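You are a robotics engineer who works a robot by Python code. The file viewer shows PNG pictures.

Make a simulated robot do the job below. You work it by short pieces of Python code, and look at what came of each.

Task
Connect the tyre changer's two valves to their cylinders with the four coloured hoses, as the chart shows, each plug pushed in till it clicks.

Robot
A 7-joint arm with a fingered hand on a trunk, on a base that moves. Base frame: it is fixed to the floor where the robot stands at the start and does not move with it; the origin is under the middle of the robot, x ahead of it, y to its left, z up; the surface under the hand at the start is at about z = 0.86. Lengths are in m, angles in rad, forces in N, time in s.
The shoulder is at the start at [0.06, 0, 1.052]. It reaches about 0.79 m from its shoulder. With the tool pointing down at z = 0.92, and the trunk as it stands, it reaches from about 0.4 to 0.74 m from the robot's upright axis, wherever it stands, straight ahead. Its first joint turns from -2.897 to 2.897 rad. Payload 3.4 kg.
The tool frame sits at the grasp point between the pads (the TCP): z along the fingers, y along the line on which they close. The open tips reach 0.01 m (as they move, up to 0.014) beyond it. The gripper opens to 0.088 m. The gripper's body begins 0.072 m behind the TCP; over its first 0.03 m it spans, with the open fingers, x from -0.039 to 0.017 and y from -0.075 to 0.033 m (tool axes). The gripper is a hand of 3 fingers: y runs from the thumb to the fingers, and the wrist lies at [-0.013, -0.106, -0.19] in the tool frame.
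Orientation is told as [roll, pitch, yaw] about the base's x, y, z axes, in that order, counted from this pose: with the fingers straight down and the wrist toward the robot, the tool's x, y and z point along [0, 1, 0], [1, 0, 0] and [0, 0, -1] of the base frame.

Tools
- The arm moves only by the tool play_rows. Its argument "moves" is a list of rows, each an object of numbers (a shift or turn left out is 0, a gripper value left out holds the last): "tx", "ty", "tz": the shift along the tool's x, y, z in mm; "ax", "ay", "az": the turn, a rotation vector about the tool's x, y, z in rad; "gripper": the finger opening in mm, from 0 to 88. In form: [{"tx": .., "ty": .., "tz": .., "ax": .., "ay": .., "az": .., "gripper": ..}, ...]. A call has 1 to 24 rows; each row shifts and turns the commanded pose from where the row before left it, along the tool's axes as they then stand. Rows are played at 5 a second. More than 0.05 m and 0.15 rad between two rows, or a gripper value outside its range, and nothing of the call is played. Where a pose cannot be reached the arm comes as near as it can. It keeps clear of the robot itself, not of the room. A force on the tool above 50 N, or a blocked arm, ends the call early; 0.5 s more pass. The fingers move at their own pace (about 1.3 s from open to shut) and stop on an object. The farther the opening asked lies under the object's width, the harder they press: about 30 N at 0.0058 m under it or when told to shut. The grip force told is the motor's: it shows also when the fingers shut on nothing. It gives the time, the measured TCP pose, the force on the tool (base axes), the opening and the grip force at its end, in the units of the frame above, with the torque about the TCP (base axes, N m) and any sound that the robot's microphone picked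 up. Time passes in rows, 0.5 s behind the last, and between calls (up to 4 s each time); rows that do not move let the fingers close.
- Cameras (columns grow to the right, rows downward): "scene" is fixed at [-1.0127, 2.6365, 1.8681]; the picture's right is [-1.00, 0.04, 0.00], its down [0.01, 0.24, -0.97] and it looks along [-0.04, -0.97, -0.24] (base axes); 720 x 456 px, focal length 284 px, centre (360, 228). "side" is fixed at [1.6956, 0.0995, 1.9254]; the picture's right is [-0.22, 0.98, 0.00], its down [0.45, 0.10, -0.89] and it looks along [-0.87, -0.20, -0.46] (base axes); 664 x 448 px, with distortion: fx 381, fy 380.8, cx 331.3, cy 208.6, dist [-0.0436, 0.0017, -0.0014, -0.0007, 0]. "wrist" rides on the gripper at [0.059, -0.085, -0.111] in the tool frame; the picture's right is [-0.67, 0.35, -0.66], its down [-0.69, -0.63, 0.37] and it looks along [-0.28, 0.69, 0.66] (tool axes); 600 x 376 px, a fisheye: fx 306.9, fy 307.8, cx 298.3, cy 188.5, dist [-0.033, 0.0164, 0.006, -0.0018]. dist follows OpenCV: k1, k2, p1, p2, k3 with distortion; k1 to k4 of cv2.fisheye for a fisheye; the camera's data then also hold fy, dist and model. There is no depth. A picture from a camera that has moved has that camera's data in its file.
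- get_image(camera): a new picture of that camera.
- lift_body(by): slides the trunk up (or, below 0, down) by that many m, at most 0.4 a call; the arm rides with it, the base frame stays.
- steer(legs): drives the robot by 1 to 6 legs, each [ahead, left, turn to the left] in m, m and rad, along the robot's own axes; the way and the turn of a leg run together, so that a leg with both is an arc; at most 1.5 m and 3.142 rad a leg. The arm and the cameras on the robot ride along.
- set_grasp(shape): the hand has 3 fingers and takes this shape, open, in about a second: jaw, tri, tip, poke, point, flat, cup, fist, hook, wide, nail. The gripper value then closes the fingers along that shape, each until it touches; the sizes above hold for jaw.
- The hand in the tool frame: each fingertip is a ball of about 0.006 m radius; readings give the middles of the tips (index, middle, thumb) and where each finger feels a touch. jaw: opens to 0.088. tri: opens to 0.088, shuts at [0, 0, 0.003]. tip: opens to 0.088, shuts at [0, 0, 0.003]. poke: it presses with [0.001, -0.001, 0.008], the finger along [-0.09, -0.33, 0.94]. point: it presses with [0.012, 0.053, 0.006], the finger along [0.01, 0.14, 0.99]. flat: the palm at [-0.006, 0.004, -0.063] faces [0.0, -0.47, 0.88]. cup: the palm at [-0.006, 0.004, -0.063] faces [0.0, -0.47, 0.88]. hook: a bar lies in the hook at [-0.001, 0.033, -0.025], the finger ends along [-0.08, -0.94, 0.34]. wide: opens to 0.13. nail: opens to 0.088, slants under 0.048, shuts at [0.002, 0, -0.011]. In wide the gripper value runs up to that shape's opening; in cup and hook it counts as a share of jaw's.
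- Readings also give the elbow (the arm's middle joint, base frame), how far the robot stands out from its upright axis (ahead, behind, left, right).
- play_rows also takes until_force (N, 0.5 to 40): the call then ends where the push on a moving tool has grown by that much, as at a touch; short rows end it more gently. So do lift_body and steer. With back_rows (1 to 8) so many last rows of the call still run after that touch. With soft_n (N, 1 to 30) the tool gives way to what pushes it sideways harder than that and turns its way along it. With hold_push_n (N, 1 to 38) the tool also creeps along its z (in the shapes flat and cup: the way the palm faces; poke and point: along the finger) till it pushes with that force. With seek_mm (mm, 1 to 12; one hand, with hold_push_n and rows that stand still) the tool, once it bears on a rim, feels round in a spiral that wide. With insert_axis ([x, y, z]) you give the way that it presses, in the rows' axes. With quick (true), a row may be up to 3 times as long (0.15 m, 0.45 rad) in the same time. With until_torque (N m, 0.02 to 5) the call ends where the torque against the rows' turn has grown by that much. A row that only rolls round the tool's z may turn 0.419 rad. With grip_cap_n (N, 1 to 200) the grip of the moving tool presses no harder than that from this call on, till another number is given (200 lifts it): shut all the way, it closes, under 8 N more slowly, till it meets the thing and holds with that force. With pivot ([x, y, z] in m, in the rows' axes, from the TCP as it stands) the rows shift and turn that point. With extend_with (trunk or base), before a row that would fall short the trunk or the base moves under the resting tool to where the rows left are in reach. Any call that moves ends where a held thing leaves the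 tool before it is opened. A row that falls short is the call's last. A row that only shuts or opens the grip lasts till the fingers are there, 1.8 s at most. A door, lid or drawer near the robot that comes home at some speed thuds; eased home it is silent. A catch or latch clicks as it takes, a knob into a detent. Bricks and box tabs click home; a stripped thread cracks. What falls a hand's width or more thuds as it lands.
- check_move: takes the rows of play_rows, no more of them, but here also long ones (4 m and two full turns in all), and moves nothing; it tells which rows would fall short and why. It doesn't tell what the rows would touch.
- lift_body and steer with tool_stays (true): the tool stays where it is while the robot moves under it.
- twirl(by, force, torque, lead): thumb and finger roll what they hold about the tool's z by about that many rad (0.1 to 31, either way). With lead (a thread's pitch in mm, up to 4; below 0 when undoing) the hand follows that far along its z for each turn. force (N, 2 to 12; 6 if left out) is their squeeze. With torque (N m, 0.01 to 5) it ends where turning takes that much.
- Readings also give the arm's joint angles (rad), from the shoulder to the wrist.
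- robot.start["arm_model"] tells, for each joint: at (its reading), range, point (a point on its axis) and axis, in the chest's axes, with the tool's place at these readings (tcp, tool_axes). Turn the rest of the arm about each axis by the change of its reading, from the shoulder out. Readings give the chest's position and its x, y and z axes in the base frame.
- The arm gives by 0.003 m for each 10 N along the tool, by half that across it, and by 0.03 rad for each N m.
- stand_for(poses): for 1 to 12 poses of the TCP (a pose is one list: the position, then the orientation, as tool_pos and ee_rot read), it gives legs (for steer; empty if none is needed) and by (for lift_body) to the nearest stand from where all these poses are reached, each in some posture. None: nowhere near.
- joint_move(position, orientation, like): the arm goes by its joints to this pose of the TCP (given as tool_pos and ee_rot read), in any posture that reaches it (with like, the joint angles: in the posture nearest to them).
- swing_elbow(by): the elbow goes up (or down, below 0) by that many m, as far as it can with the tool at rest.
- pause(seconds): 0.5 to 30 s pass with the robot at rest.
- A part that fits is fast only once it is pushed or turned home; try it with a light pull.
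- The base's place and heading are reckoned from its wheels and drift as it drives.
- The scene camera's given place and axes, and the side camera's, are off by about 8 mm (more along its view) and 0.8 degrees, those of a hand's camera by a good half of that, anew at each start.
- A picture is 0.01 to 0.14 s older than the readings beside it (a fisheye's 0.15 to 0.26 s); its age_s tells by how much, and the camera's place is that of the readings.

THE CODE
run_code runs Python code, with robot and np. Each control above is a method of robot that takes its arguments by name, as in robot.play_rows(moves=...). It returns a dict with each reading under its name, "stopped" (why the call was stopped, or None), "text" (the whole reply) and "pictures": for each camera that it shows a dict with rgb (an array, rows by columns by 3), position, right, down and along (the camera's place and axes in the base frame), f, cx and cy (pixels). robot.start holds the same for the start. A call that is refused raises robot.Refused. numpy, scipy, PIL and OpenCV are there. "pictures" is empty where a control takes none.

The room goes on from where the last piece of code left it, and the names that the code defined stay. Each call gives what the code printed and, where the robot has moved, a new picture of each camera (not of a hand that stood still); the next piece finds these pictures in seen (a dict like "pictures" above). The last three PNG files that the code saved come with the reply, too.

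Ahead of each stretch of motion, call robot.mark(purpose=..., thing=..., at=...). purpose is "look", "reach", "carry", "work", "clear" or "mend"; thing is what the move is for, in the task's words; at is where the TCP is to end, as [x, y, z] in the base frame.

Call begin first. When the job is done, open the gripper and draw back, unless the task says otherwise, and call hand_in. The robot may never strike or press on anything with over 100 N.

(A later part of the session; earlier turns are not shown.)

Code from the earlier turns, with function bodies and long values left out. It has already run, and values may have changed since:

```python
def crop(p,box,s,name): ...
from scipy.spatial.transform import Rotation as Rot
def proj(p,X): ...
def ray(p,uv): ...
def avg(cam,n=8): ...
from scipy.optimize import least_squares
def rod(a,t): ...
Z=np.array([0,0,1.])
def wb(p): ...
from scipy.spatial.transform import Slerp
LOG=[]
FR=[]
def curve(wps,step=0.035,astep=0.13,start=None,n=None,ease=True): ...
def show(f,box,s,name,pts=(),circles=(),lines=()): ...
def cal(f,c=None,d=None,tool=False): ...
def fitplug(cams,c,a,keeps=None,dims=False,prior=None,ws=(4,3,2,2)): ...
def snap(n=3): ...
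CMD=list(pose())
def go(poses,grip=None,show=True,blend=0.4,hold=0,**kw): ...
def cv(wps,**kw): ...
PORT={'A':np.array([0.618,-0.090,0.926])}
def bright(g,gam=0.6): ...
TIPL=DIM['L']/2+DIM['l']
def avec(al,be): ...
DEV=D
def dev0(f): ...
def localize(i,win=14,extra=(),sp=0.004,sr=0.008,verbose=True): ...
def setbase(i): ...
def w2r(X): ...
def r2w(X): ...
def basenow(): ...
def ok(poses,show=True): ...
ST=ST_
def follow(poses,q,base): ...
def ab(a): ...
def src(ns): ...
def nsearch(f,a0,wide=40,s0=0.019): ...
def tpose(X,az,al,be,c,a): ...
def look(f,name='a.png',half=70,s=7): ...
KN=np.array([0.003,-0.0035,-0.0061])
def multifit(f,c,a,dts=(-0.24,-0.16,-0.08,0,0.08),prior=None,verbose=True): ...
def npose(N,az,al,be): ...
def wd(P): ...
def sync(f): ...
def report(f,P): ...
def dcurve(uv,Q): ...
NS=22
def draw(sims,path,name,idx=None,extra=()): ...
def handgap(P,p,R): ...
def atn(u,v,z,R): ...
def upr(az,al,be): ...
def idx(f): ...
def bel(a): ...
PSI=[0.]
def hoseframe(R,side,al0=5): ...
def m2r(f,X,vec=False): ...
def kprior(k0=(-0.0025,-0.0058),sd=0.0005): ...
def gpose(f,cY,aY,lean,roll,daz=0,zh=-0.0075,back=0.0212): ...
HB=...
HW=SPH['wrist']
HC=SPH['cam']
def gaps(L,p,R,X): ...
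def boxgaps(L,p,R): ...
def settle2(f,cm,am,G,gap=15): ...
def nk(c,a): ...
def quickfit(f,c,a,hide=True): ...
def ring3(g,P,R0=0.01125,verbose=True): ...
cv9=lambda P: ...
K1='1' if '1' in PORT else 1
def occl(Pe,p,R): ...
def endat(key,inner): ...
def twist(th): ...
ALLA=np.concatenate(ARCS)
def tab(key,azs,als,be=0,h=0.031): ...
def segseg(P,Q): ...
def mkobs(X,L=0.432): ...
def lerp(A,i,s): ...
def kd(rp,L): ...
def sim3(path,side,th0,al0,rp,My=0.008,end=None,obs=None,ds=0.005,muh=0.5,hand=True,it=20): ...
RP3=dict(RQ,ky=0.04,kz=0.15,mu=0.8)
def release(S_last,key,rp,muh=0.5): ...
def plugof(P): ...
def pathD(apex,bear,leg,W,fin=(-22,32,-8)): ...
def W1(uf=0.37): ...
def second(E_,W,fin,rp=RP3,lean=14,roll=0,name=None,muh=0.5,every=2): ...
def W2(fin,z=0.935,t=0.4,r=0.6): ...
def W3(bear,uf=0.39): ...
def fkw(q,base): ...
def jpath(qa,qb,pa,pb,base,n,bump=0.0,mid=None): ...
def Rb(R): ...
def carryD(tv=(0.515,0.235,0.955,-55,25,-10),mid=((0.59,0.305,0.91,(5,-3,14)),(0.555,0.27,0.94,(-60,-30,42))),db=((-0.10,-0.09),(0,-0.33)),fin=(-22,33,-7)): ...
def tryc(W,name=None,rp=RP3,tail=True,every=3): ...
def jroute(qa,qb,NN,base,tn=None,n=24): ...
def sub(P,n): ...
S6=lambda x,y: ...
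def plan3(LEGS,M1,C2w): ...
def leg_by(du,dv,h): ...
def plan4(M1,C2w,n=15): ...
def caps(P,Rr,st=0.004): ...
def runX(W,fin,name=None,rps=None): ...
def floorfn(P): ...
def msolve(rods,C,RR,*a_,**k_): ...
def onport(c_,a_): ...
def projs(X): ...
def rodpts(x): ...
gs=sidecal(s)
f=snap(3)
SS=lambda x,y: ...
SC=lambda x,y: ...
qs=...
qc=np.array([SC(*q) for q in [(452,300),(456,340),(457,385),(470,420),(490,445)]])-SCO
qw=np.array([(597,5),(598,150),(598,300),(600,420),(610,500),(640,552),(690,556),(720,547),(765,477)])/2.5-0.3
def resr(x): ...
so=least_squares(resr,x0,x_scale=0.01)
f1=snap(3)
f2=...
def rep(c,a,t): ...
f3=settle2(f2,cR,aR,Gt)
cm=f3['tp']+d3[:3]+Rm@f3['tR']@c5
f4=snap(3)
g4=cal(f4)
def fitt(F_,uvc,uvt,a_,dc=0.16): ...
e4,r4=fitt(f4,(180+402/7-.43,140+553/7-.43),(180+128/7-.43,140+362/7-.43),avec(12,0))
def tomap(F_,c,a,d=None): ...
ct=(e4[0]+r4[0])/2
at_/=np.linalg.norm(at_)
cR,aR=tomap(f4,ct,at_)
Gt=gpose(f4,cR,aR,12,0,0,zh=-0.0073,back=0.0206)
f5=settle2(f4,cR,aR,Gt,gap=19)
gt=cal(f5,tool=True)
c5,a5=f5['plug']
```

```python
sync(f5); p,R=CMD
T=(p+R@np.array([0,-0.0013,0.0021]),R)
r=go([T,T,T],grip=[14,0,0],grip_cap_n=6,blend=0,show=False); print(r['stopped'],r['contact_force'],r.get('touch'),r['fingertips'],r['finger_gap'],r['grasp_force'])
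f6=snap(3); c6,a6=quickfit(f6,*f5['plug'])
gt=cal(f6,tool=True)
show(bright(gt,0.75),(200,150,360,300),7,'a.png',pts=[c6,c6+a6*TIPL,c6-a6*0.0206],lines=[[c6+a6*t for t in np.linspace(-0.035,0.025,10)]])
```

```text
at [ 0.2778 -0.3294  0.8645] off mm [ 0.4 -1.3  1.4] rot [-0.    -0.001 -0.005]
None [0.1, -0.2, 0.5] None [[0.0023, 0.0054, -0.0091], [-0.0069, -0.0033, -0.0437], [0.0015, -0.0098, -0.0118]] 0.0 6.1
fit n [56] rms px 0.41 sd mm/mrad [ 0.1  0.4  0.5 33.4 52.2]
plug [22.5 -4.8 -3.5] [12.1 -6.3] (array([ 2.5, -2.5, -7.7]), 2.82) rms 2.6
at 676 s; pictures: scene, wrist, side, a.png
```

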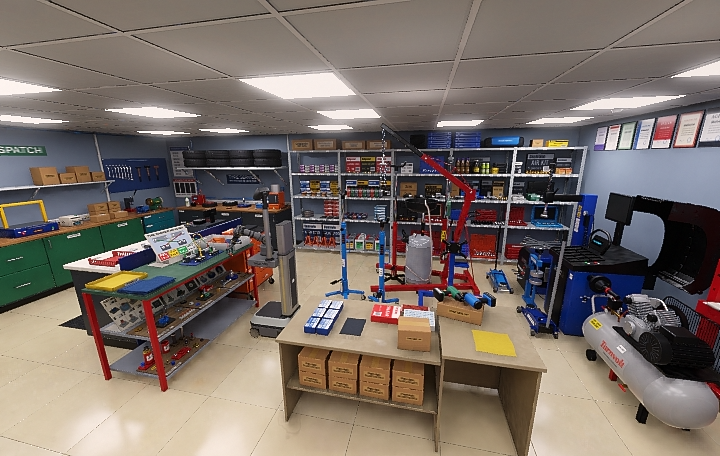

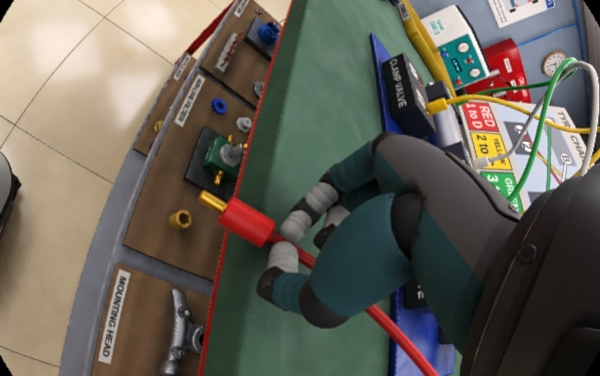

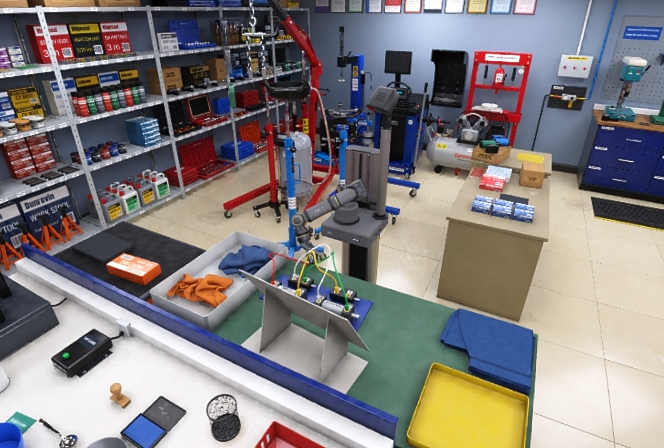

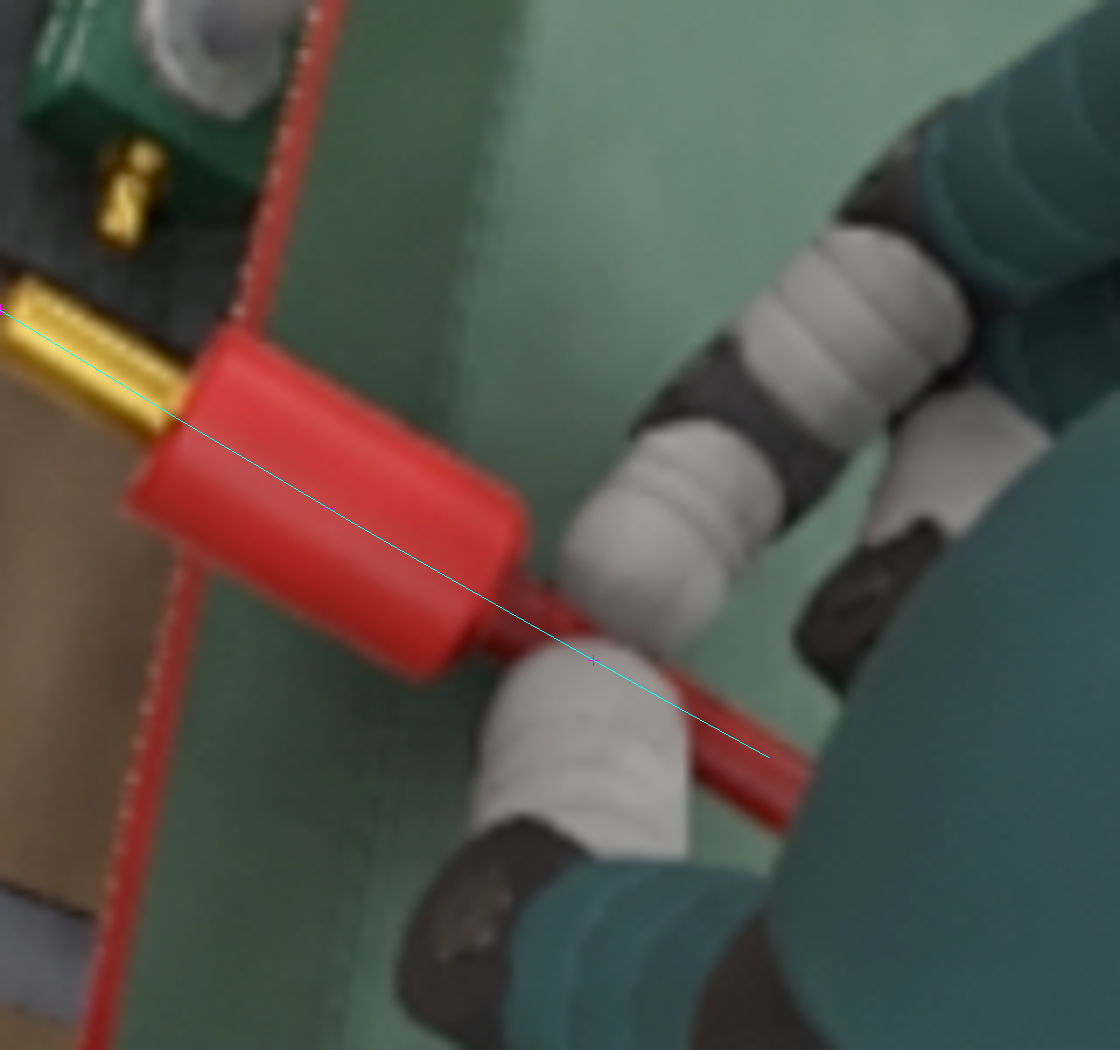

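```python
localize(idx(f6)); setbase(idx(f6)); sync(f6)
cm6,am6=tomap(f6,c6,a6); print(wb(cm6),bel(am6))
gw0=cal(f,d=DEV[idx(f)]); gw1=cal(f1,d=DEV[idx(f1)])
qw1=np.array([(420,485),(520,552),(600,625),(650,675),(810,845),(860,885),(920,906),(980,880),(1020,815),(1050,740)])/2.5-0.3
def resr(x):
    X=rodpts(x); ds=np.linalg.norm(np.diff(X[::10],axis=0),axis=1); a_=X[-1]-X[-4]; a_/=np.linalg.norm(a_); cp_=X[-1]+a_*0.012
    return np.r_[dcurve(proj(gs,X),qs)/0.7,dcurve(projs(X),qc)/1.0,dcurve(proj(gw0,X[:200]),qw)/2.0,dcurve(proj(gw1,X),qw1)/1.5,(cp_-cm6)/0.001,(a_-am6)/0.05,(ds/(0.441/24)-1)/0.03,np.diff(X[::20],3,axis=0).ravel()/0.005]
so=least_squares(resr,so.x,x_scale=0.01); XRED=rodpts(so.x); print(so.cost); print(np.round([wb(q) for q in XRED[::20]],3), np.linalg.norm(np.diff(XRED,axis=0),axis=1).sum())
G6=tuple(CMD); import time
def initstate(psi,tw,rp=RP3):
    PSI[0]=psi; p,R=G6; p0=r2w(p+R@KN); X=XRED[::-1]; sl=np.r_[0,np.cumsum(np.linalg.norm(np.diff(X,axis=0),axis=1))]
    ss=np.linspace(0.008,sl[-1],NS+1); Pn=np.array([np.interp(ss,sl,X[:,i]) for i in range(3)]).T; Pn=np.r_[Pn,[Pn[-1]-Z*0.024]]
    Rc=hoseframe(R,1,12); th=[]
    for i in range(NS+1):
        d=Pn[i+1]-Pn[i]; d/=np.linalg.norm(d); ax=np.cross(Rc[:,0],d); s_=np.linalg.norm(ax); Rn=rod(ax/s_,np.arctan2(s_,Rc[:,0]@d))@Rc
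        if 0<i<NS: Rn=rod(d,np.radians(tw)/(NS-1))@Rn
        th.append(Rot.from_matrix(Rc.T@Rn).as_rotvec()); Rc=Rn
    e=endat('D',Rc[:,1]); return np.array(th),(PORT['D']+Z*0.031,e[1],e[2])
t0=time.time(); CAND=[]
for psi in range(-180,180,45):
    out=[]
    for tw in (-120,-60,0,60,120):
        th,end=initstate(psi,tw); S=sim3([G6,G6],1,th,12,RP3,My=9,end=end,ds=0.01); Pn=S[-1][0]
        e=np.linalg.norm(Pn[:-1,None]-XRED[None],axis=2).min(1); CAND.append((np.sqrt((e**2).mean()),psi,tw,S[-1],end)); out.append('%5.1f(%4d|%3.0f,%3.0f)'%(CAND[-1][0]*1e3,twist(S[-1][2]),*S[-1][1]))
    print(psi,' '.join(out))
print(time.time()-t0)
```

```text
localized 65 inl 62 med px 0.3 dev [ 5.6  6.6 -0.6  0.1  2.   5.3] sd [1.8 2.1 0.7 1.6 1.4 4.3] extra []
[ 0.33313977 -0.23641925  0.86457663] [165.8 -19. ]
80.01970711574633
[[ 0.632 -0.261  0.952]
 [ 0.616 -0.267  0.98 ]
 [ 0.585 -0.284  0.993]
 [ 0.562 -0.31   0.991]
 [ 0.54  -0.339  0.981]
 [ 0.513 -0.364  0.971]
 [ 0.481 -0.373  0.962]
 [ 0.452 -0.36   0.95 ]
 [ 0.429 -0.333  0.936]
 [ 0.415 -0.302  0.917]
 [ 0.401 -0.275  0.898]
 [ 0.376 -0.256  0.883]
 [ 0.344 -0.241  0.869]] 0.4397792713800618
-180  15.5( -68| 10,  3)  14.6( -18| 10,  4)  66.0( -34| 18,  0)  66.1(  21| 18, -0)  65.6(  75| 18, -1)
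-135  40.4(-100| 16,  6)  65.3( -81| 16,  3)  66.9( -32| 16,  1)  66.4(  21| 15,  0)  65.3(  76| 15, -0)
-90  40.3( -98| 12,  6)  47.7( -53| 13,  3)  47.1(   1| 13,  2)  40.5(  62| 13,  2)  30.1( 122| 13,  3)
-45  19.0( -77|  9,  5)  20.5( -24| 10,  4)  19.4(  32| 11,  3)  14.5(  87| 11,  3)  10.2( 135| 11,  3)
0  17.5( -74| 11,  2)  16.2( -17| 11,  2)  14.5(  39| 12,  2)  12.4(  89| 12,  2)  10.8( 135| 13,  2)
45  17.5( -67| 13,  3)  16.7( -13| 13,  3)  14.6(  39| 14,  4)  12.7(  87| 15,  5)  12.9( 128| 16,  6)
90  16.9( -66| 12,  6)  15.6( -13| 12,  6)  14.2(  37| 12,  7)  14.4(  83| 13,  8)  52.2(  80| 10, 11)
135  15.5( -66|  9,  6)  14.8( -15|  9,  6)  14.9(  34|  9,  6)  18.6(  76|  6, 10)  63.9(  75| 17, -2)
8.062236309051514
at 676 s; pictures: none, as the robot has not moved
```

```python
N0=wb(r2w(G6[0]+G6[1]@KN)); print(N0)
def mkpath(fin,mid=((0.385,-0.16,0.93,0.3),(0.45,-0.03,0.975,0.75)),h=0.031):
    s_=Slerp([0,1],Rot.from_matrix([G6[1],upr(*fin)]))
    WW=[(G6[0]+Z*0.014,G6[1])]+[atn(u,v,z,s_(r).as_matrix()) for u,v,z,r in mid]+[npose(w2r(PORT[K1])+Z*(h+0.044),*fin)]
    return WW
def runsim(WW,fin,cands,name=None,muh=0.5,down=True):
    P=[G6]+curve(WW+([npose(w2r(PORT[K1])+Z*0.033,*fin)] if down else []),start=G6,step=0.025,astep=0.17); out=[]
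    for psi,tw in cands:
        e,_,_,S0_,end=[c_ for c_ in CAND if c_[1]==psi and c_[2]==tw][0]; PSI[0]=psi
        S=sim3(P,1,S0_[2],S0_[3],RP3,My=9,end=end,ds=0.01,muh=muh); print(psi,tw,end=' '); 
        print(' '.join('%d:(%.0f,%.0f|%d%s)'%(i,*s_[1],handgap(s_[0],*P[i])[0],handgap(s_[0],*P[i])[1][0]) for i,s_ in enumerate(S) if i%3==0 or i>=len(S)-3),'tw',twist(S[-1][2]),'F',np.round([s[6] for s in S[-6:]],2),'occl',occl(S[-1][0],*P[-1])); out.append(S)
    if name: draw(out[0],P,name,extra=[o['P'] for o in out[0][-1][5]])
    return P,out
cands=[(0,60),(-45,120),(135,0),(-180,-60),(45,0)]
t0=time.time(); fin=(-5,14,8); WW=mkpath(fin); P,out=runsim(WW,fin,cands,'a.png'); print(time.time()-t0)
print([int(boxgaps(HB[2:]+HC+HW,*w).min()*1e3) for w in P]); print([int(gaps(HB+HC+HW,*w,ALLA).min()*1e3) for w in P]); print(wd(P),ok(P[1:]))
```

```text
[ 0.35136327 -0.24201698  0.87013293]
0 60 0:(13,2|37t) 3:(8,3|38t) 6:(10,4|36t) 9:(8,4|37t) 12:(5,5|36t) 15:(7,8|30t) 16:(8,9|28t) 17:(8,9|29t) 18:(8,9|30t) tw -88 F [0.18 0.17 0.18 0.19 0.2  0.2 ] occl 79
-45 120 0:(11,3|37t) 3:(9,6|36t) 6:(10,5|35t) 9:(7,7|37t) 12:(4,12|34t) 15:(2,17|29t) 16:(2,19|28t) 17:(2,18|29t) 18:(2,18|29t) tw -34 F [0.19 0.19 0.18 0.19 0.2  0.2 ] occl 78
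135 0 0:(9,7|38t) 3:(3,10|41t) 6:(-4,13|45t) 9:(-5,14|45t) 12:(-6,17|43t) 15:(-6,24|34t) 16:(-5,25|32t) 17:(-2,22|32t) 18:(-0,21|32t) tw -87 F [0.22 0.22 0.22 0.22 0.2  0.2 ] occl 78
-180 -60 0:(11,3|39t) 3:(-4,3|48t) 6:(-10,5|49t) 9:(-10,2|52t) 12:(-12,5|49t) 15:(-9,11|39t) 16:(-7,13|35t) 17:(-1,11|35t) 18:(1,10|34t) tw -143 F [0.23 0.23 0.24 0.24 0.24 0.23] occl 79
45 0 0:(14,4|37t) 3:(11,4|39t) 6:(12,6|35t) 9:(13,7|35t) 12:(12,8|34t) 15:(18,15|25t) 16:(20,16|23t) 17:(19,15|25t) 18:(19,15|25t) tw -141 F [0.18 0.17 0.17 0.17 0.18 0.19] occl 77
23.31213879585266
[10, 22, 40, 51, 58, 65, 74, 82, 90, 92, 83, 77, 73, 63, 56, 54, 47, 27, 20]
[132, 129, 123, 114, 105, 98, 94, 92, 92, 89, 86, 81, 68, 56, 46, 38, 32, 25, 22]
[391, 391, 379, 374, 371, 371, 370, 371, 374, 378, 384, 393, 405, 420, 438, 456, 465, 466, 467] True
at 676 s; pictures: scene, wrist, side, a.png
```

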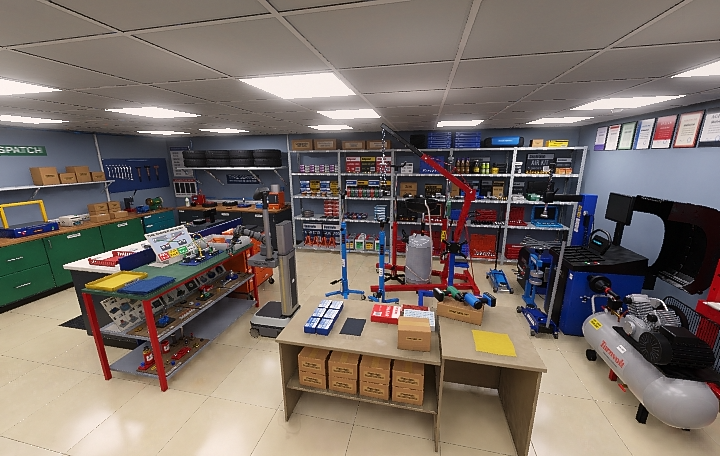

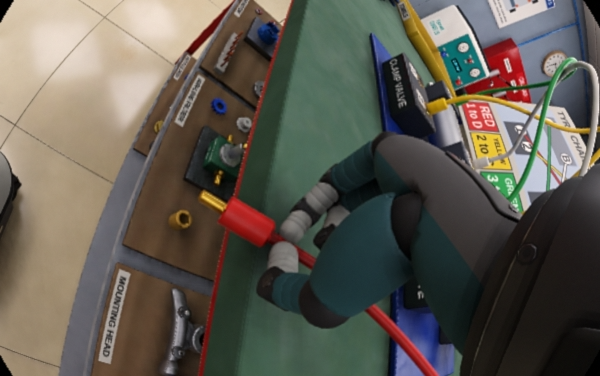

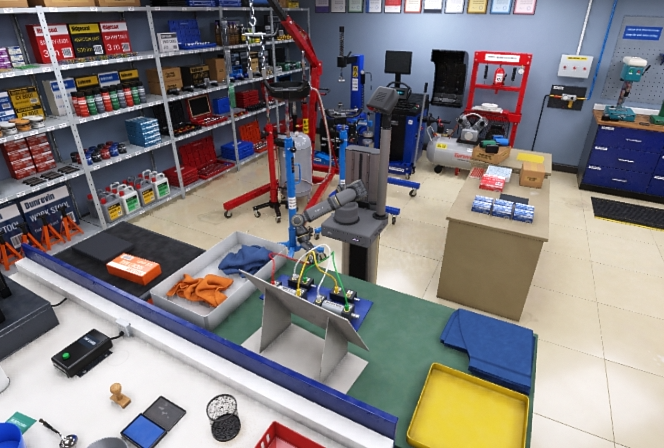

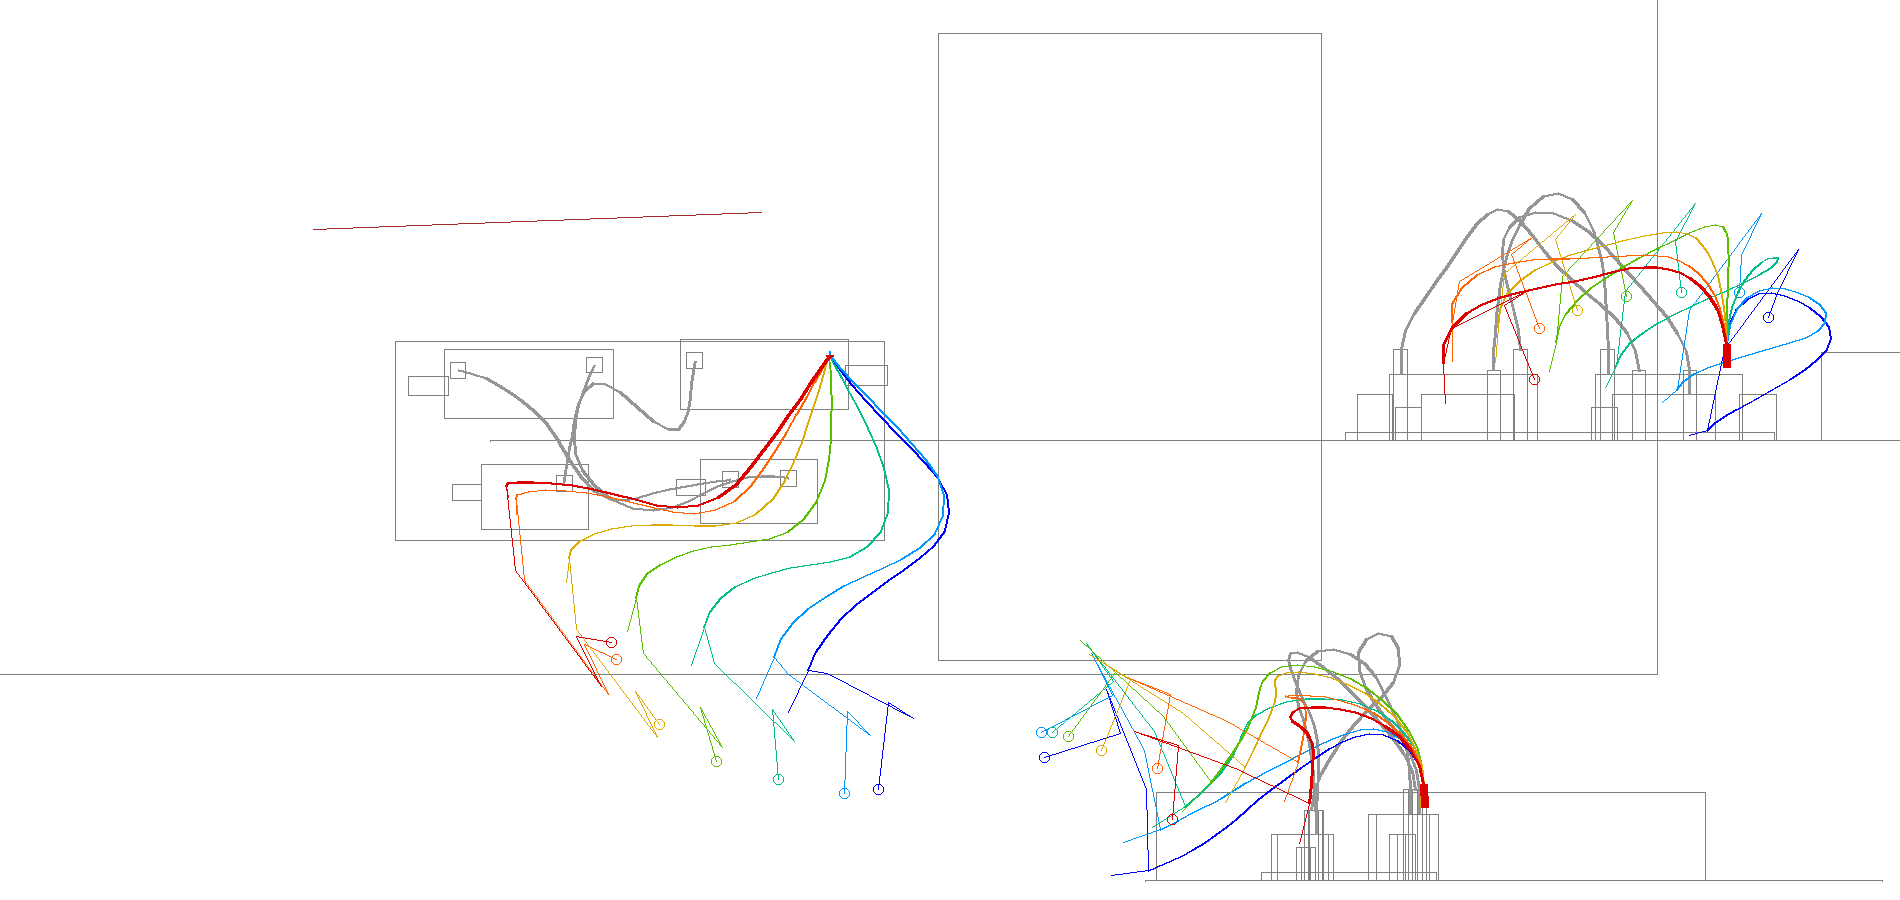

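```python
fin=(0,10,12); WW=mkpath(fin,mid=((0.39,-0.17,0.925,0.18),(0.455,-0.035,0.975,0.6))); P,out=runsim(WW,fin,cands)
PP=cv(WW,step=0.022,astep=0.11); print(len(PP),ok(PP),wd(PP))
print([int(boxgaps(HB[2:]+HC+HW,*w).min()*1e3) for w in PP]); print([int(gaps(HB+HC+HW,*w,ALLA).min()*1e3) for w in PP])
tipb=[int(boxgaps([(c6+a6*TIPL,0.003),(c6,0.009)],*w).min()*1e3) for w in PP]; print(tipb)
Q=follow(PP,np.array(ST['joint angles']),basenow()); print(np.round(Q[::3],2),np.round(Q[-1],2),np.abs(np.diff(Q,axis=0)).max())
tab(K1,(-15,-5,0,5,10),(0,5,10),be=15)
```

```text
0 60 0:(13,2|37t) 3:(9,3|38t) 6:(11,4|34t) 9:(10,4|36t) 12:(7,6|34t) 15:(9,9|27t) 16:(10,10|26t) 17:(9,9|28t) 18:(9,9|28t) tw -96 F [0.18 0.17 0.18 0.19 0.2  0.21] occl 79
-45 120 0:(11,3|37t) 3:(9,6|35t) 6:(11,5|34t) 9:(9,6|36t) 12:(5,12|32t) 15:(2,18|27t) 16:(2,20|26t) 17:(2,19|27t) 18:(2,18|28t) tw -42 F [0.19 0.18 0.18 0.19 0.2  0.2 ] occl 78
135 0 0:(9,7|38t) 3:(4,11|39t) 6:(-4,13|45t) 9:(-5,14|45t) 12:(-6,17|42t) 15:(-5,25|32t) 16:(-4,26|30t) 17:(-2,23|31t) 18:(-1,22|31t) tw -94 F [0.22 0.22 0.22 0.22 0.21 0.2 ] occl 77
-180 -60 0:(11,3|39t) 3:(1,3|45t) 6:(-10,4|49t) 9:(-10,3|51t) 12:(-13,6|48t) 15:(-7,12|36t) 16:(-4,13|33t) 17:(-0,11|33t) 18:(1,10|33t) tw -152 F [0.23 0.24 0.24 0.25 0.24 0.24] occl 79
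45 0 0:(14,4|37t) 3:(12,5|38t) 6:(13,7|34t) 9:(14,8|33t) 12:(14,9|31t) 15:(20,17|22t) 16:(22,18|21t) 17:(21,17|22t) 18:(21,17|23t) tw -150 F [0.18 0.17 0.17 0.18 0.18 0.19] occl 76
19 True [391, 386, 387, 389, 393, 395, 396, 397, 400, 403, 408, 414, 421, 426, 432, 439, 448, 458, 463]
[20, 38, 47, 53, 59, 67, 75, 82, 85, 89, 80, 75, 72, 66, 60, 56, 55, 53, 52]
[129, 122, 110, 99, 89, 82, 77, 75, 75, 71, 68, 66, 65, 58, 51, 45, 39, 36, 33]
[12, 24, 31, 33, 35, 40, 46, 51, 57, 62, 66, 60, 53, 42, 32, 28, 24, 25, 28]
[[ 2.33 -1.02  1.88  1.9  -1.43 -1.45  0.83]
 [ 2.16 -0.97  1.8   1.91 -1.39 -1.35  0.81]
 [ 2.02 -0.97  1.78  1.87 -1.3  -1.21  0.78]
 [ 1.89 -0.99  1.75  1.84 -1.19 -1.07  0.68]
 [ 1.83 -1.06  1.77  1.75 -1.02 -0.94  0.53]
 [ 1.83 -1.2   1.79  1.65 -0.71 -0.86  0.19]
 [ 1.89 -1.36  1.78  1.51 -0.41 -0.86 -0.09]] [ 1.89 -1.36  1.78  1.51 -0.41 -0.86 -0.09] 0.11822179882336681
al 0  -15: b 16 c 23 w 66|a 29   -5: b 14 c 23 w 65|a 24    0: b 13 c 23 w 64|a 20    5: b 12 c 23 w 63|a 17   10: b 11 c 23 w 63|a 15
al 5  -15: b 18 c 32 w 78|a 29   -5: b 16 c 32 w 78|a 23    0: b 15 c 32 w 78|a 20    5: b 14 c 32 w 73|a 17   10: b 12 c 32 w 69|a 14
al 10  -15: b 20 c 43 w 89|a 29   -5: b 19 c 43 w 86|a 23    0: b 18 c 43 w 82|a 20    5: b 15 c 43 w 78|a 17   10: b 13 c 43 w 74|a 14
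at 676 s; pictures: scene, wrist, side
```

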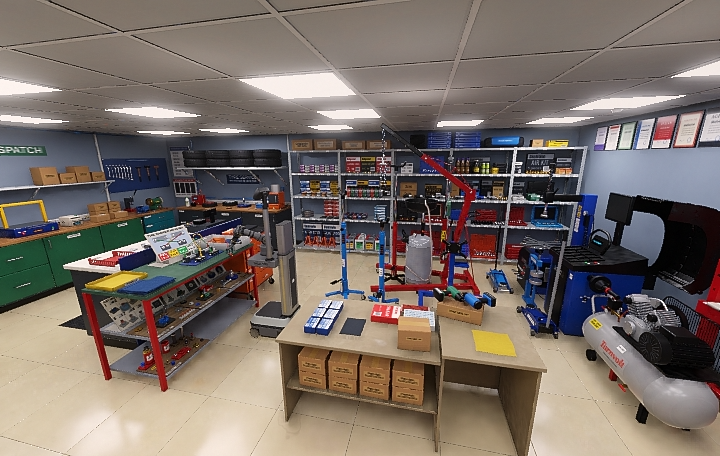

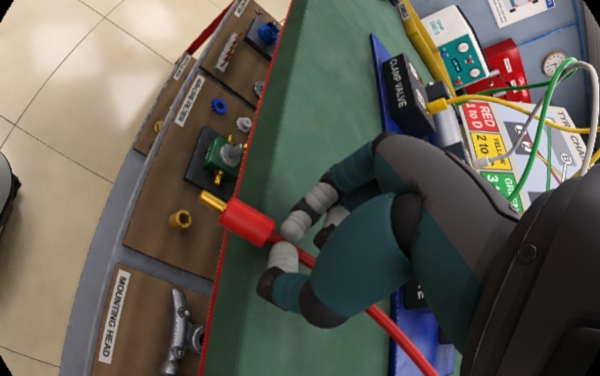

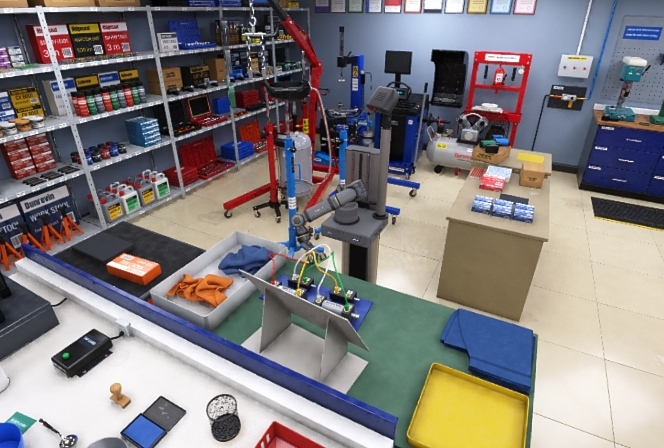

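```python
print(ok(PP[::2]+[PP[-1],npose(w2r(PORT[K1])+Z*0.045,*fin),npose(w2r(PORT[K1])+Z*0.022,*fin)]))
Tf=npose(w2r(PORT[K1])+Z*0.0325,*fin)
robot.mark(purpose='carry',thing='red hose plug to port 1',at=[float(x) for x in Tf[0]])
s_=Slerp([0,1],Rot.from_matrix([G6[1],upr(*fin)]))
P1=cv(WW[:3]+[atn(0.478,-0.002,0.982,s_(0.78).as_matrix())],step=0.022,astep=0.11); print(len(P1),ok(P1))
r=go(P1,grip=0,grip_cap_n=7.5,show=False); print(r['stopped'],r['contact_force'],r.get('heard'),r['fingertips'])
f7=snap(3); localize(idx(f7))
c7,a7=nsearch(f7,a6); c7,a7=quickfit(f7,c7,a7)
s=avg('side',8); crop(s,(240,205,400,310),10,'a.png')
show(bright(cal(f7,tool=True),0.75),(0,0,600,376),3,'b.png',pts=[c7,c7+a7*TIPL])
```

```text
True
16 True
at [ 0.464  -0.1279  0.9799] off mm [-0.7  1.6 -1.8] rot [ 0.001 -0.     0.003]
None [-0.1, -0.3, -0.1] None [[0.003, 0.0044, -0.0108], [-0.0067, -0.0016, -0.0491], [0.0015, -0.0098, -0.0118]]
localized 100 inl 99 med px 0.28 dev [ 4.4  6.6  0.3 -0.9  0.4  5.5] sd [0.6 1.1 0.4 1.4 1.5 3.9] extra []
search [ 7.1 -4.3 19.   0.5  1. ] 31.7
fit n [57] rms px 0.36 sd mm/mrad [ 0.1  0.4  0.5 20.6 32.8]
plug [22.7 -2.4 -2.2] [ 6.9 -4.8] (array([ 2.5, -0.7, -4.6]), 2.31) rms 2.7
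at 681 s; pictures: scene, wrist, side, a.png, b.png
```

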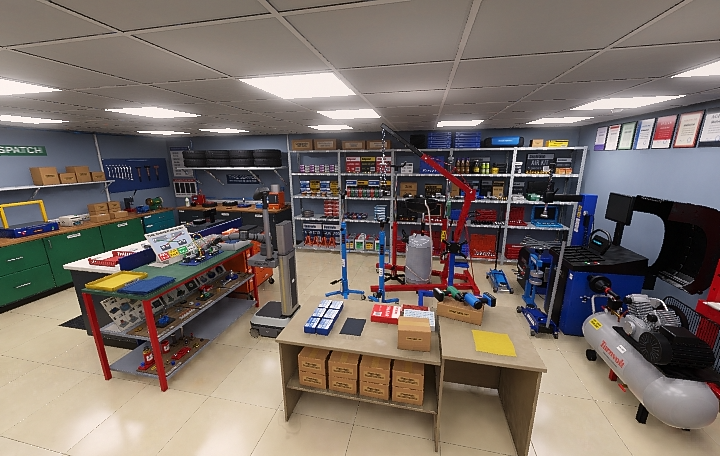

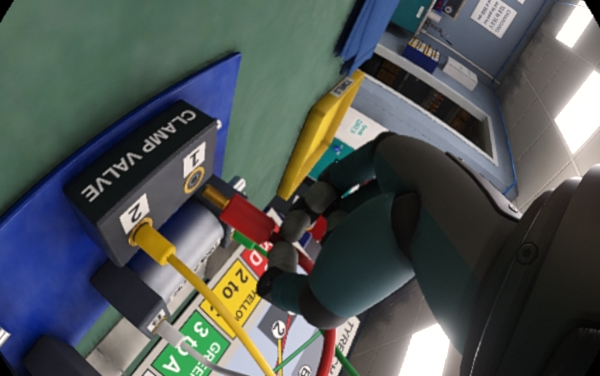

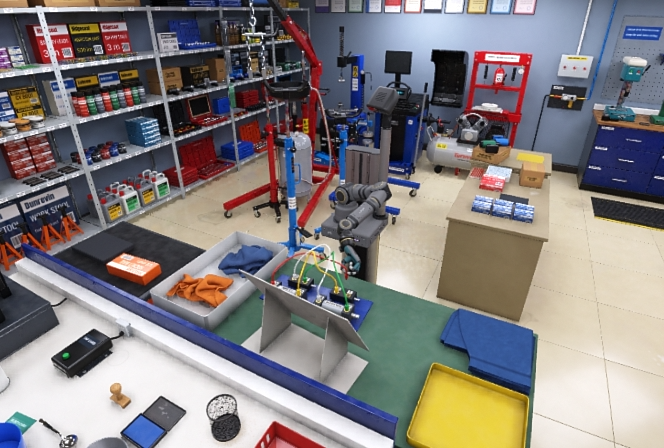

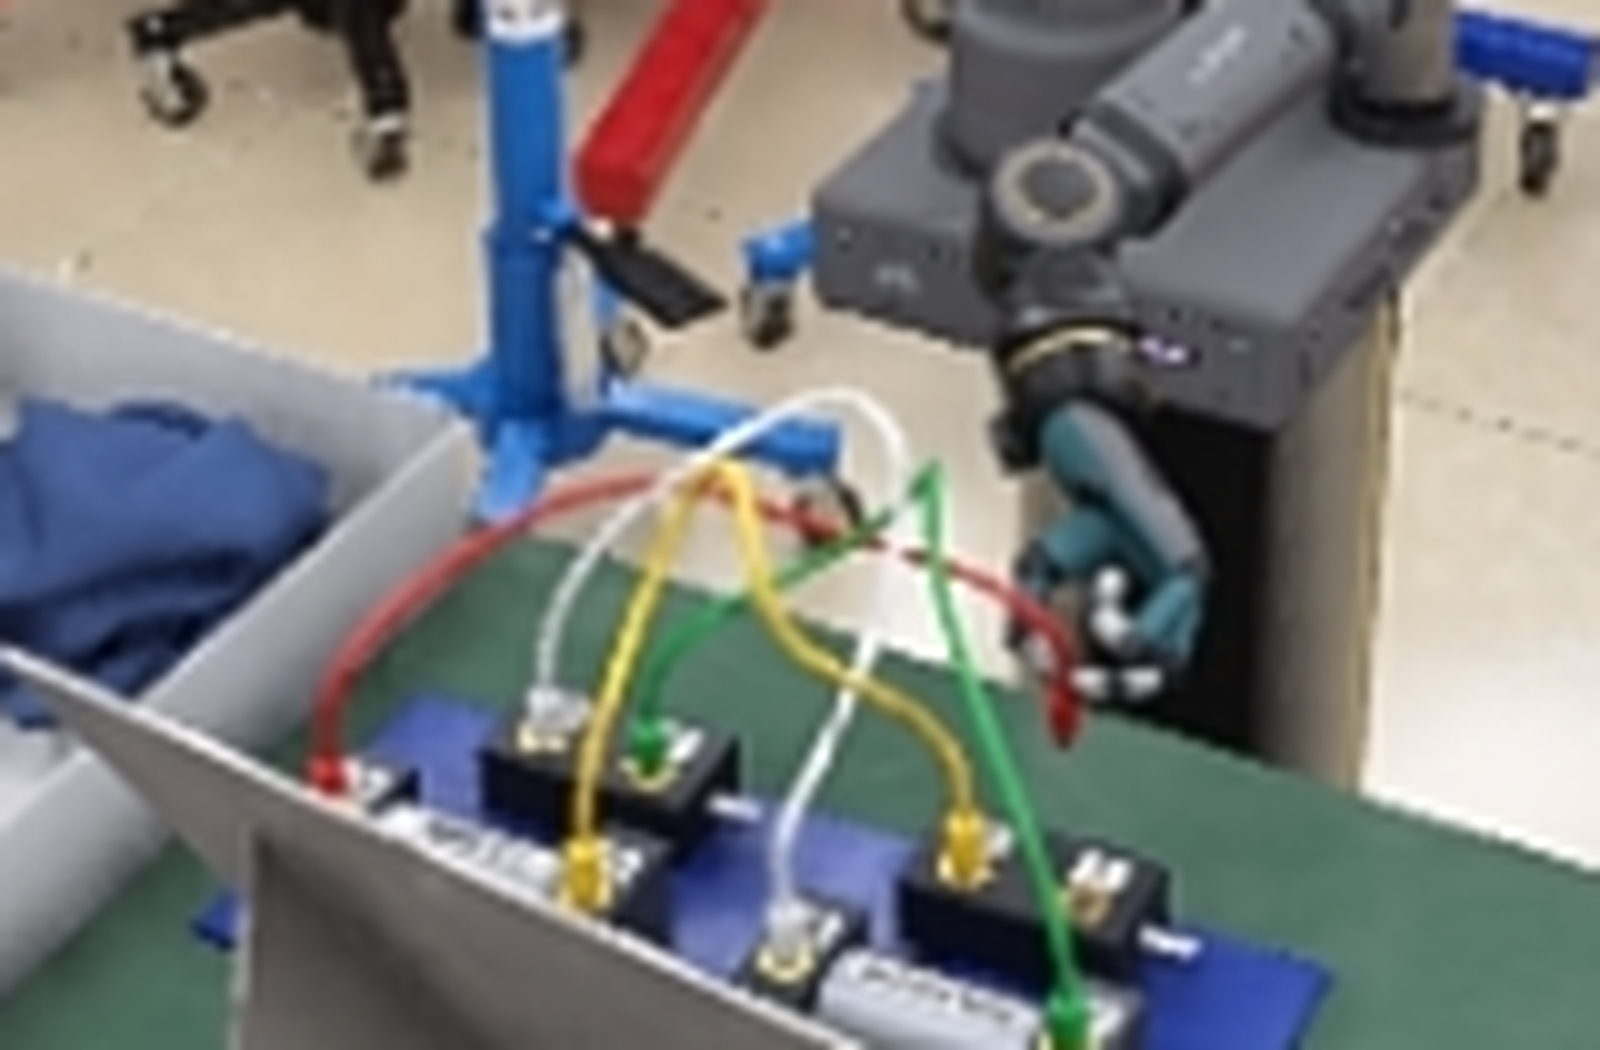

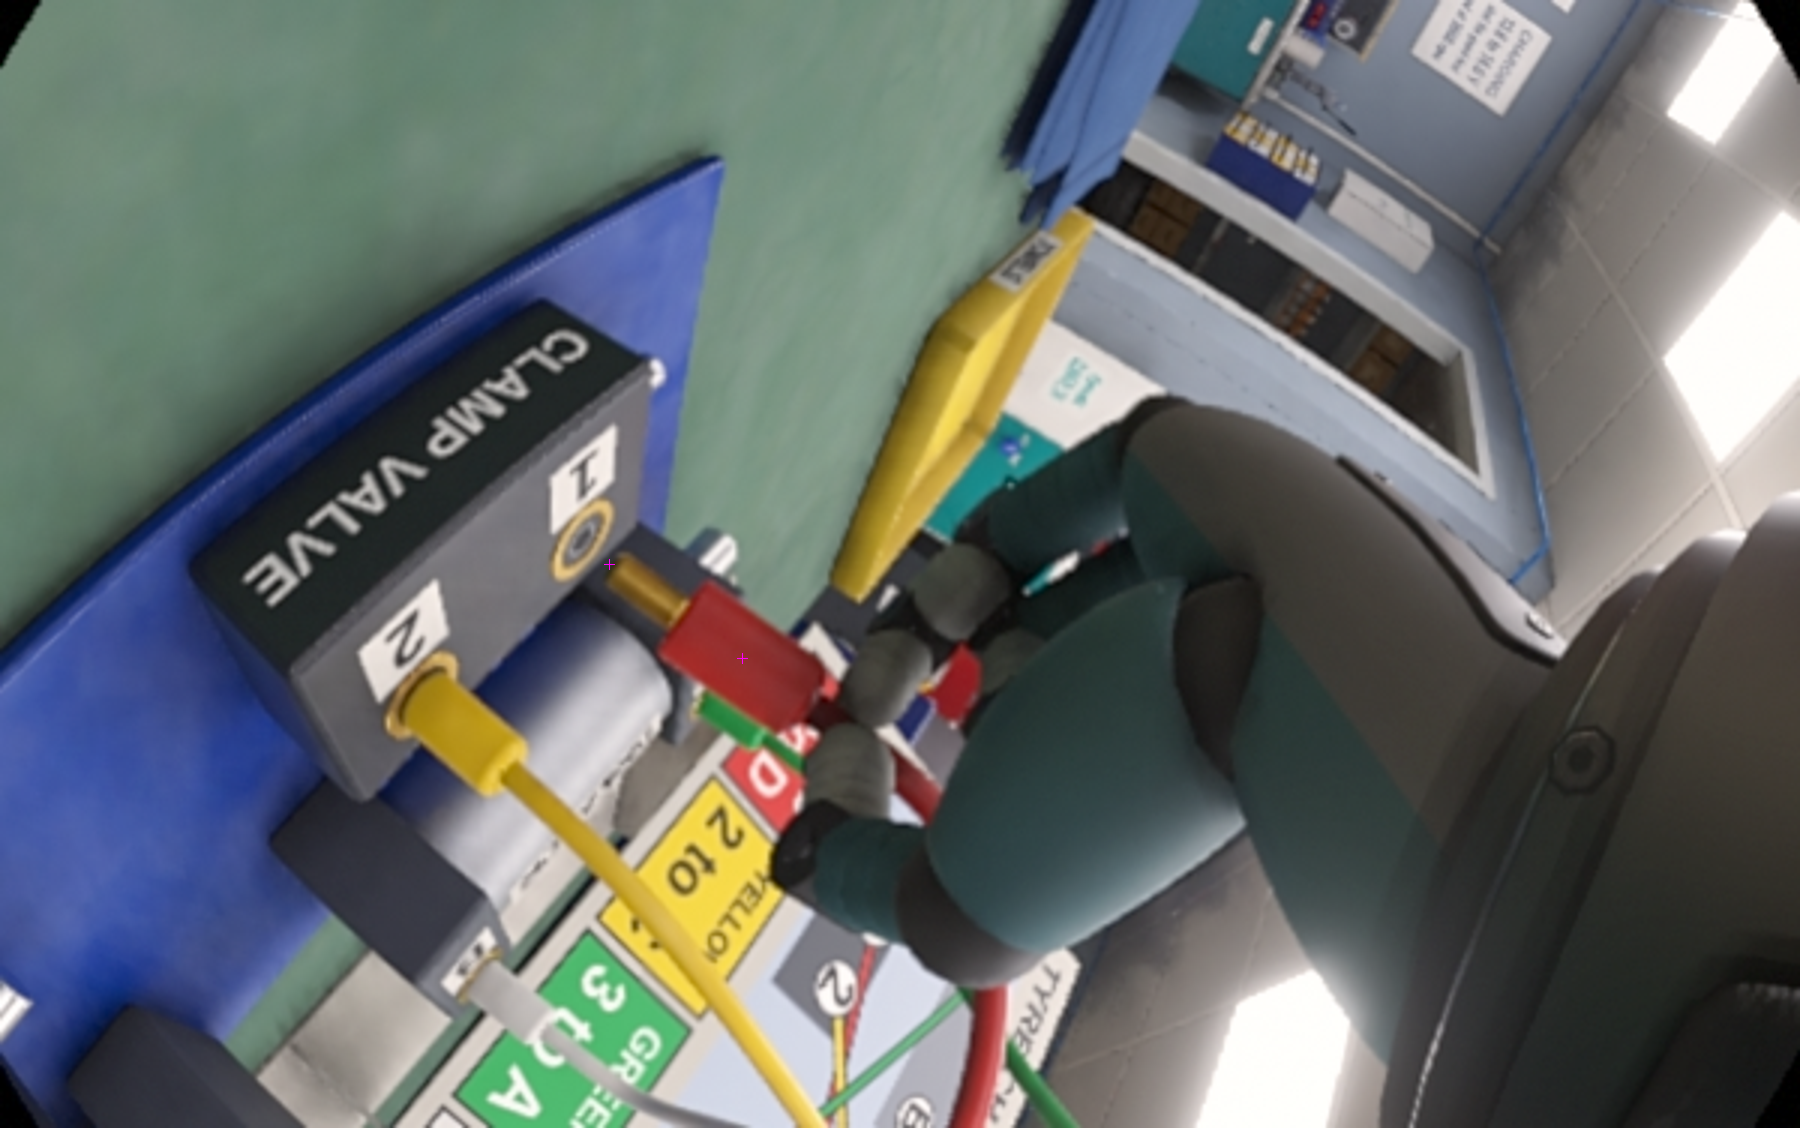

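```python
setbase(idx(f7))
c7,a7=multifit(f7,c7,a7,prior=kprior(k0=(-0.0015,-0.0068),sd=0.0008)); print(np.round(c7*1e3,1),ab(a7),nk(c7,a7))
P1r=m2r(f7,PORT[K1]); rr=ring3(cal(f7),P1r); report(f7,P1r)
tab(K1,(-20,-10,-5,0,5),(5,10,14),be=0)
tab(K1,(-20,-10,-5,0,5),(5,10,14),be=5)
```

```text
-0.24 k [-1.6 -5.7] [ 9.  -3.2] cost 0.1581 tip [47.4 -4.1  1.4]
   -0.16 k [-1.6 -5.7] [ 8.9 -3.3] cost 0.1588 tip [47.4 -4.1  1.3]
   -0.08 k [-1.6 -5.8] [ 9.2 -3.2] cost 0.1590 tip [47.4 -4.1  1.3]
   0 k [-1.6 -5.9] [ 9.1 -3.2] cost 0.1590 tip [47.4 -4.2  1.2]
   0.08 k [-1.6 -5.8] [ 9.  -3.3] cost 0.1587 tip [47.4 -4.2  1.3]
[22.7 -2.7 -2.6] [ 9.  -3.2] (array([ 2.5, -1.6, -5.8]), 2.35)
ring at map height [-0.1 -1.   0. ] r 11.33 rms 0.40 n 64 -> by size [-1.2 -1.8  0.6]
tip-port: along sight -62.1 across -1.2 up 32.4 axis [-0.29  -0.163 -0.943]
al 5  -20: b 20 c  8 w 59|a 31  -10: b 20 c  8 w 57|a 25   -5: b 17 c  8 w 55|a 22    0: b 14 c  8 w 54|a 19    5: b 11 c  8 w 53|a 16
al 10  -20: b 22 c 18 w 71|a 31  -10: b 20 c 18 w 71|a 25   -5: b 17 c 18 w 70|a 22    0: b 14 c 18 w 69|a 19    5: b 11 c 18 w 68|a 16
al 14  -20: b 24 c 27 w 80|a 31  -10: b 20 c 27 w 80|a 25   -5: b 17 c 27 w 80|a 22    0: b 15 c 27 w 76|a 19    5: b 12 c 27 w 71|a 16
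al 5  -20: b 22 c 16 w 65|a 31  -10: b 20 c 16 w 65|a 25   -5: b 17 c 16 w 63|a 22    0: b 15 c 16 w 62|a 19    5: b 12 c 16 w 62|a 16
al 10  -20: b 24 c 26 w 77|a 31  -10: b 21 c 26 w 77|a 25   -5: b 18 c 26 w 77|a 22    0: b 15 c 26 w 76|a 19    5: b 12 c 26 w 71|a 16
al 14  -20: b 26 c 35 w 86|a 31  -10: b 21 c 35 w 86|a 25   -5: b 18 c 35 w 83|a 22    0: b 15 c 35 w 79|a 19    5: b 13 c 35 w 75|a 16
at 681 s; pictures: none, as the robot has not moved
```

```python
sync(f7); P1r=(P1r+rr[1])/2
az,al,be=-5,10,1
T=tpose(P1r+Z*0.011,az,al,be,c7,a7); sl=Slerp([0,1],Rot.from_matrix([CMD[1],T[1]]))
tip0=CMD[0]+CMD[1]@(c7+a7*TIPL); tm=P1r+Z*0.024+(tip0-P1r)*[.25,.25,0]; Rm_=sl(0.72).as_matrix()
PP=cv([(tm-Rm_@(c7+a7*TIPL),Rm_),T],step=0.012,astep=0.07); good=ok(PP); print(len(PP),good,[int(boxgaps(HB[2:]+HC+HW,*w).min()*1e3) for w in PP],[int(gaps(HB+HC+HW,*w,ALLA).min()*1e3) for w in PP])
if good:
    r=go(PP,hold=1,grip=0,show=False); print(r['stopped'],r['contact_force'],r.get('heard'),r['fingertips'])
    f8=snap(4); localize(idx(f8))
    c8,a8=nsearch(f8,a7); c8,a8=quickfit(f8,c8,a8); c8,a8=multifit(f8,c8,a8,prior=kprior(k0=(-0.0015,-0.0066),sd=0.0008))
    P8=m2r(f8,PORT[K1]); rr8=ring3(cal(f8),P8); report(f8,P8); f8['P']=P8; look(f8)
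    s=avg('side',8); crop(s,(240,205,400,310),10,'b.png')
```

```text
6 True [58, 55, 50, 46, 37, 32] [49, 43, 38, 34, 29, 27]
at [ 0.5076 -0.1109  0.9635] off mm [-1.9 -1.6  0.7] rot [-0.004  0.001  0.001]
None [-1.0, -0.2, 0.3] None [[0.003, 0.0044, -0.0108], [-0.0067, -0.0016, -0.0491], [0.0015, -0.0098, -0.0118]]
localized 283 inl 277 med px 0.27 dev [ 4.9  8.2 -0.3  0.5  0.7  3.5] sd [0.3 0.7 0.4 0.8 1.5 3.1] extra []
search [19.   5.8 20.   0.   0. ] 32.7
fit n [57] rms px 0.27 sd mm/mrad [ 0.1  0.3  0.5 17.5 25.1]
plug [22.5 -1.9 -2.5] [ 9. -1.] (array([ 2.5, -1.6, -5.7]), 2.27) rms 3.0
   -0.24 k [-2.  -6.3] [11.4  0.5] cost 0.2089 tip [46.9 -1.6  2.5]
   -0.16 k [-1.8 -6. ] [10.6  0. ] cost 0.2064 tip [47.  -1.8  2.2]
   -0.08 k [-1.7 -5.9] [ 9.4 -0.8] cost 0.2027 tip [47.2 -2.4  1.4]
   0 k [-1.8 -6. ] [ 9.1 -1.1] cost 0.2034 tip [47.3 -2.6  1.2]
   0.08 k [-1.8 -5.9] [ 9.1 -1.1] cost 0.2037 tip [47.3 -2.6  1.2]
ring at map height [ 0.7 -4.   0. ] r 14.01 rms 0.43 n 42 -> by size [-23.8 -16.8   4.4]
tip-port: along sight -0.8 across 0.9 up 11.2 axis [-0.014 -0.035 -0.999]
at 683 s; pictures: scene, wrist, side, a.png, b.png
```

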